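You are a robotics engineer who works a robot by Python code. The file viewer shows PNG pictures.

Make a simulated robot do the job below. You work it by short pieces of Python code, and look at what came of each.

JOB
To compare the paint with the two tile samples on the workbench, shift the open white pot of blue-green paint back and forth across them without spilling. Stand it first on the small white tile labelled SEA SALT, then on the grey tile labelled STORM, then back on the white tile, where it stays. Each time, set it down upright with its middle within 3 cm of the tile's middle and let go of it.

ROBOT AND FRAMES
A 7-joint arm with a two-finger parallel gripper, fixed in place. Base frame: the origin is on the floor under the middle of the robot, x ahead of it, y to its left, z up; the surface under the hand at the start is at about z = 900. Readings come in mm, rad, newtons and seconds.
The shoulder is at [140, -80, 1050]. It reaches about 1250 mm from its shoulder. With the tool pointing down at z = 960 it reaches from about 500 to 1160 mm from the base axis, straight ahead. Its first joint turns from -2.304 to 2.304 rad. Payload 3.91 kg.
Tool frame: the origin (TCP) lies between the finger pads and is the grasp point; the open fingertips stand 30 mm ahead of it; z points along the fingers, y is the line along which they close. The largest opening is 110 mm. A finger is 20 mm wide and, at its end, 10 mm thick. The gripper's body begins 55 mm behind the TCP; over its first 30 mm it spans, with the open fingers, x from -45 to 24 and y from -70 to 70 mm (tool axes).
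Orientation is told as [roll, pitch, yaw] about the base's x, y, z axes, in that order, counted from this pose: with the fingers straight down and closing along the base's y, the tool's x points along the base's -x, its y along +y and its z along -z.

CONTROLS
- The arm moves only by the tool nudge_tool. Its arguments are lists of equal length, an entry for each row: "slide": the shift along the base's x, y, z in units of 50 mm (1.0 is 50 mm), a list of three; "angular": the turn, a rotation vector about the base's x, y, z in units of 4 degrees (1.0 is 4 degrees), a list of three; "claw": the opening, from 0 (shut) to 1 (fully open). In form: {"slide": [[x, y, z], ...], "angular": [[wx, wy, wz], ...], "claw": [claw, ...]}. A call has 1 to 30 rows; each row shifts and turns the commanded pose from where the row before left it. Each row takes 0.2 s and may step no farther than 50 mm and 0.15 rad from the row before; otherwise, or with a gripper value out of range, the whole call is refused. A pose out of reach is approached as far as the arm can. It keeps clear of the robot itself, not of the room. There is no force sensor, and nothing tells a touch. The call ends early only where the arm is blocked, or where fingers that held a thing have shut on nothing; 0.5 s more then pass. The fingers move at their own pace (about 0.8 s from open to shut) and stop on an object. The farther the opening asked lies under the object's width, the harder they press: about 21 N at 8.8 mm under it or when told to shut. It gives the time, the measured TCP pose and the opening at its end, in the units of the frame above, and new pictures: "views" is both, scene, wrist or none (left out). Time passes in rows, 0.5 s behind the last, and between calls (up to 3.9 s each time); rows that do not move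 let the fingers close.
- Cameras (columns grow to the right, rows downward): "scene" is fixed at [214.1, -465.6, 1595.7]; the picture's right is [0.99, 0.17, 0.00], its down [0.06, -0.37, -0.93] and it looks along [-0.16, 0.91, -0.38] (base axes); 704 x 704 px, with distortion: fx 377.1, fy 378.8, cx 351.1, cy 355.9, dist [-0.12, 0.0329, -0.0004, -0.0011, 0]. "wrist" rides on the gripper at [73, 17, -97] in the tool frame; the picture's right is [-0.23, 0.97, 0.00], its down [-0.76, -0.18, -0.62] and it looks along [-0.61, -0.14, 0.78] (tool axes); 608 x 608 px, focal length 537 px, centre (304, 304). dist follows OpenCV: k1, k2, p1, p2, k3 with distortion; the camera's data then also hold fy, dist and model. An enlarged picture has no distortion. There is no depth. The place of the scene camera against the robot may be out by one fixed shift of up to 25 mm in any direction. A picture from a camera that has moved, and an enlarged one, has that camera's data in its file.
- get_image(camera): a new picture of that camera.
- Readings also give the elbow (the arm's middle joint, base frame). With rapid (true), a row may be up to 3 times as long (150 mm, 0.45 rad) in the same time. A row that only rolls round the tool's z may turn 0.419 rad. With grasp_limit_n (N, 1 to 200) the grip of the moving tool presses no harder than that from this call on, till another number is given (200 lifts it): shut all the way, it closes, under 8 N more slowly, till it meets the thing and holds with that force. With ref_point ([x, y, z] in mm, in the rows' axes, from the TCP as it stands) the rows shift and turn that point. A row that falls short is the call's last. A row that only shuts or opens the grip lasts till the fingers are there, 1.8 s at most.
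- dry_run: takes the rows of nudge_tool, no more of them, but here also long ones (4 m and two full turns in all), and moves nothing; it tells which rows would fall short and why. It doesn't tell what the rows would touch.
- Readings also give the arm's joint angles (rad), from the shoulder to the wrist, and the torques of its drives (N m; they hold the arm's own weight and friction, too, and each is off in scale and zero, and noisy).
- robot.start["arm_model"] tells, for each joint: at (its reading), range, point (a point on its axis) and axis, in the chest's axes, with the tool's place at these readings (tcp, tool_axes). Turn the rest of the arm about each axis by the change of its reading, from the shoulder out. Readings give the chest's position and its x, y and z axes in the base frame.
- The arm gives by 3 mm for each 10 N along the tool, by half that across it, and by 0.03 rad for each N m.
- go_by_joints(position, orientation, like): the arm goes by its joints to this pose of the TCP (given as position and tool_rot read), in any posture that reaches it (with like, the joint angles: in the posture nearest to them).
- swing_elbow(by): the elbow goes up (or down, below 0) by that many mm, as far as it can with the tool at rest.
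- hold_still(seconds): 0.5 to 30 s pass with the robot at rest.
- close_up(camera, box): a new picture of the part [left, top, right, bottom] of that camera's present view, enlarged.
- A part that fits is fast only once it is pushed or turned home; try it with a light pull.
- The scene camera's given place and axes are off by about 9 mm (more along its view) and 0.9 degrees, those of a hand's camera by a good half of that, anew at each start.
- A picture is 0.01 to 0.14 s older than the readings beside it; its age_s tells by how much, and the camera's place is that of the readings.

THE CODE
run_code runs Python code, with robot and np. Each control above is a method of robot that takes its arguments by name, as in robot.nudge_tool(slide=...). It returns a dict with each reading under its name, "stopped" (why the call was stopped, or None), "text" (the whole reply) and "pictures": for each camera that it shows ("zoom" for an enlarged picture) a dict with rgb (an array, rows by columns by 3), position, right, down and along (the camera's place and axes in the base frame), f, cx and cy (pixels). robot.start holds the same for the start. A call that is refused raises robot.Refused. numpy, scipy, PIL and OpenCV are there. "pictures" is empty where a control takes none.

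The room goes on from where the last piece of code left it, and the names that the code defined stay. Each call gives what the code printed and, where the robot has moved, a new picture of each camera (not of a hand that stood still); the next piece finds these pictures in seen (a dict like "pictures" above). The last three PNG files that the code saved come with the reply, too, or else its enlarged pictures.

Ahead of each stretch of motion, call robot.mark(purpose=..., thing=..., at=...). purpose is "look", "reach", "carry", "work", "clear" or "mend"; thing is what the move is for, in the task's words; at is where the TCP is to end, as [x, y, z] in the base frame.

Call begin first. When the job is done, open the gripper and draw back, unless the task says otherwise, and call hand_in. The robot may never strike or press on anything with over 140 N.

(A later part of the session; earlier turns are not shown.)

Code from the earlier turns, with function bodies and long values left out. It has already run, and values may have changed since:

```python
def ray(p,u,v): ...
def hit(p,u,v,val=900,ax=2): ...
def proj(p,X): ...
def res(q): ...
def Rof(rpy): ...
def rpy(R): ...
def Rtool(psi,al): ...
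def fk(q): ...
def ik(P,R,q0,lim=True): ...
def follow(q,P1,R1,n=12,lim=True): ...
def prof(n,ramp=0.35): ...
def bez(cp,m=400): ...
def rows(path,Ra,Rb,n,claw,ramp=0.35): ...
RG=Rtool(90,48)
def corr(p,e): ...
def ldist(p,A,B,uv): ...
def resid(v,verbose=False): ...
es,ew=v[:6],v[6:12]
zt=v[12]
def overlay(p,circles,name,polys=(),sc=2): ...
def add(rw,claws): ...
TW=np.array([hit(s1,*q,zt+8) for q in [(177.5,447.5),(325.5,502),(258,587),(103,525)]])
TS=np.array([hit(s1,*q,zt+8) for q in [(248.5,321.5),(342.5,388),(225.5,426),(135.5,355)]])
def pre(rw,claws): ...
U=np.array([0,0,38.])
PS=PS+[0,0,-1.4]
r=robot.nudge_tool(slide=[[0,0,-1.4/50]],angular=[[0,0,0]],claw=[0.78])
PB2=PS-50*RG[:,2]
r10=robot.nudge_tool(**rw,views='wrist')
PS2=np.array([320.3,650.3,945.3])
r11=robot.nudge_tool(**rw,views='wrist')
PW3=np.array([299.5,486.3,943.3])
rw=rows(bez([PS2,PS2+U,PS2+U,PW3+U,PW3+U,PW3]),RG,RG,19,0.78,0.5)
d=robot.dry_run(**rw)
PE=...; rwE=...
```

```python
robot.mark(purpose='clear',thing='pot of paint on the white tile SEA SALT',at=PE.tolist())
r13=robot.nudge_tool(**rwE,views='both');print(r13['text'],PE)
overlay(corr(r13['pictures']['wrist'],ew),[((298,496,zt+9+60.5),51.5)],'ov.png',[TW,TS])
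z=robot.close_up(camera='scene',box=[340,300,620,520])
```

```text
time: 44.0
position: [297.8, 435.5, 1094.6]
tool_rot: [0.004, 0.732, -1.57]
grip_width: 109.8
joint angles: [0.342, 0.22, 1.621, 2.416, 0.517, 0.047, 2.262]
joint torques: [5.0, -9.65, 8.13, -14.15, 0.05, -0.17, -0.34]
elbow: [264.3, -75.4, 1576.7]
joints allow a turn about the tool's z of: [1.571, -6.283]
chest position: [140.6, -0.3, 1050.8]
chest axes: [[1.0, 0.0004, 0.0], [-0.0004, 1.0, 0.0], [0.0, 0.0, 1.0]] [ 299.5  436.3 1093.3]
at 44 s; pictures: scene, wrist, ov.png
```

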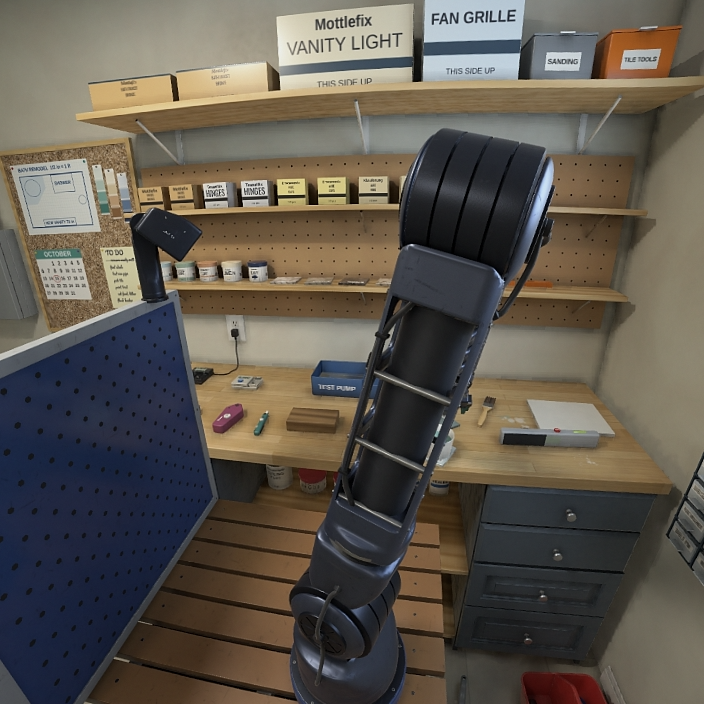

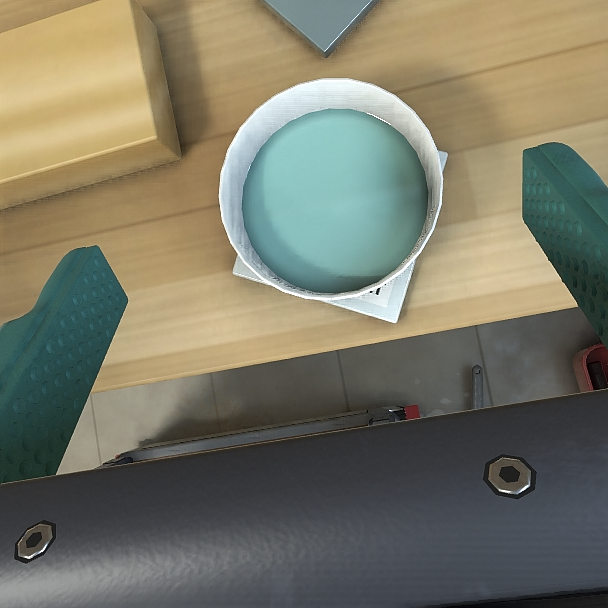

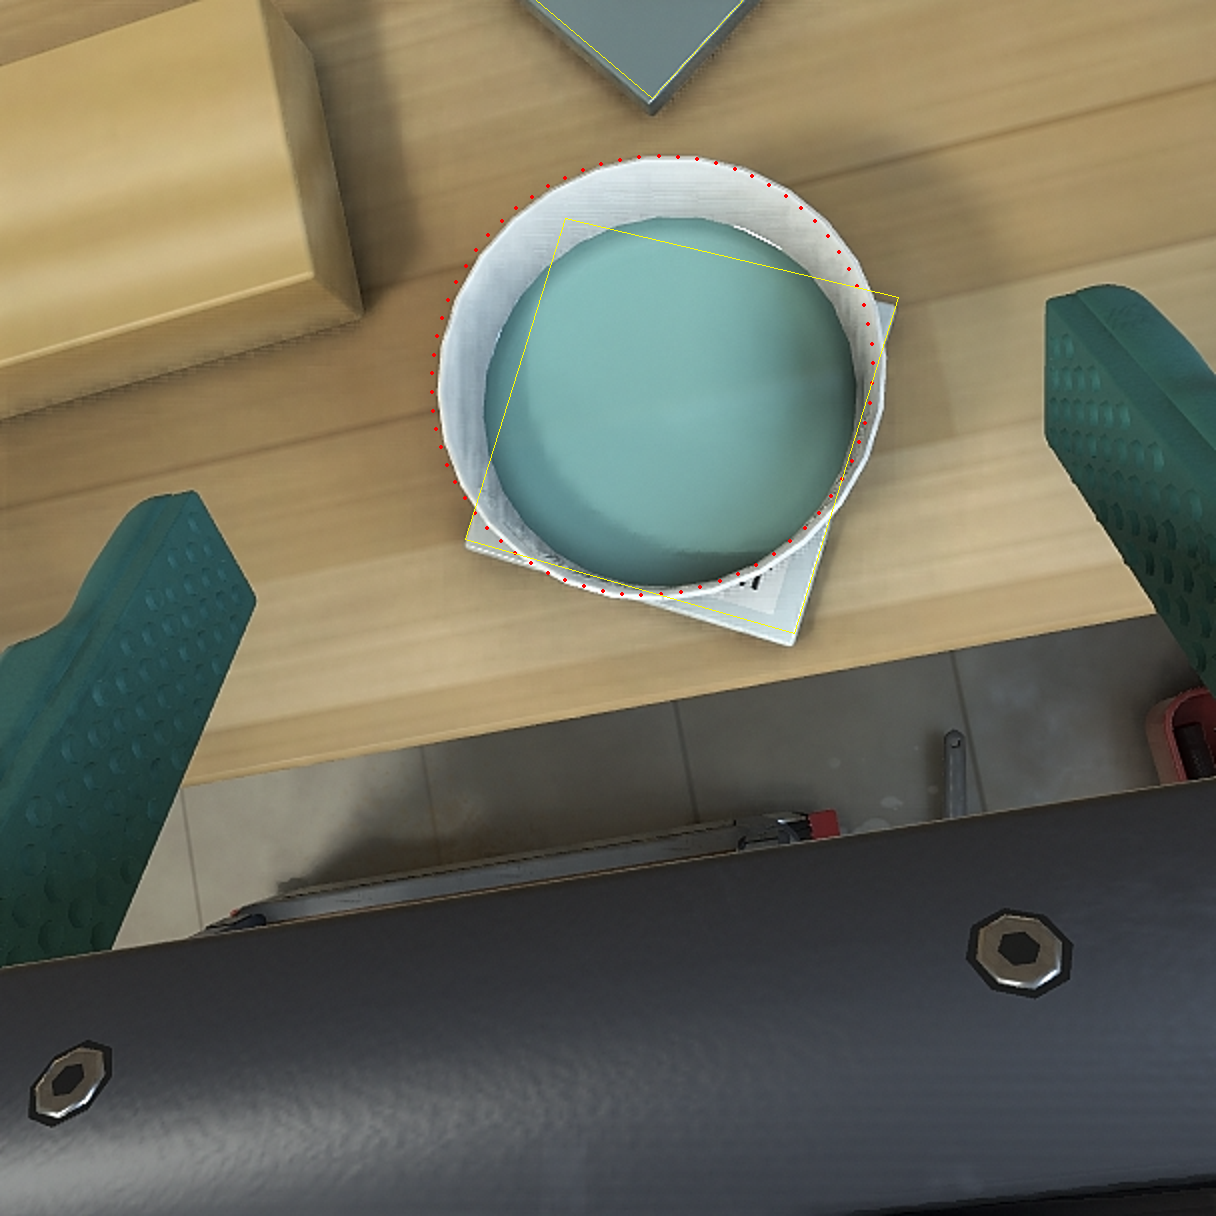

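Request:
hand_in()

```text
Handed in.
```

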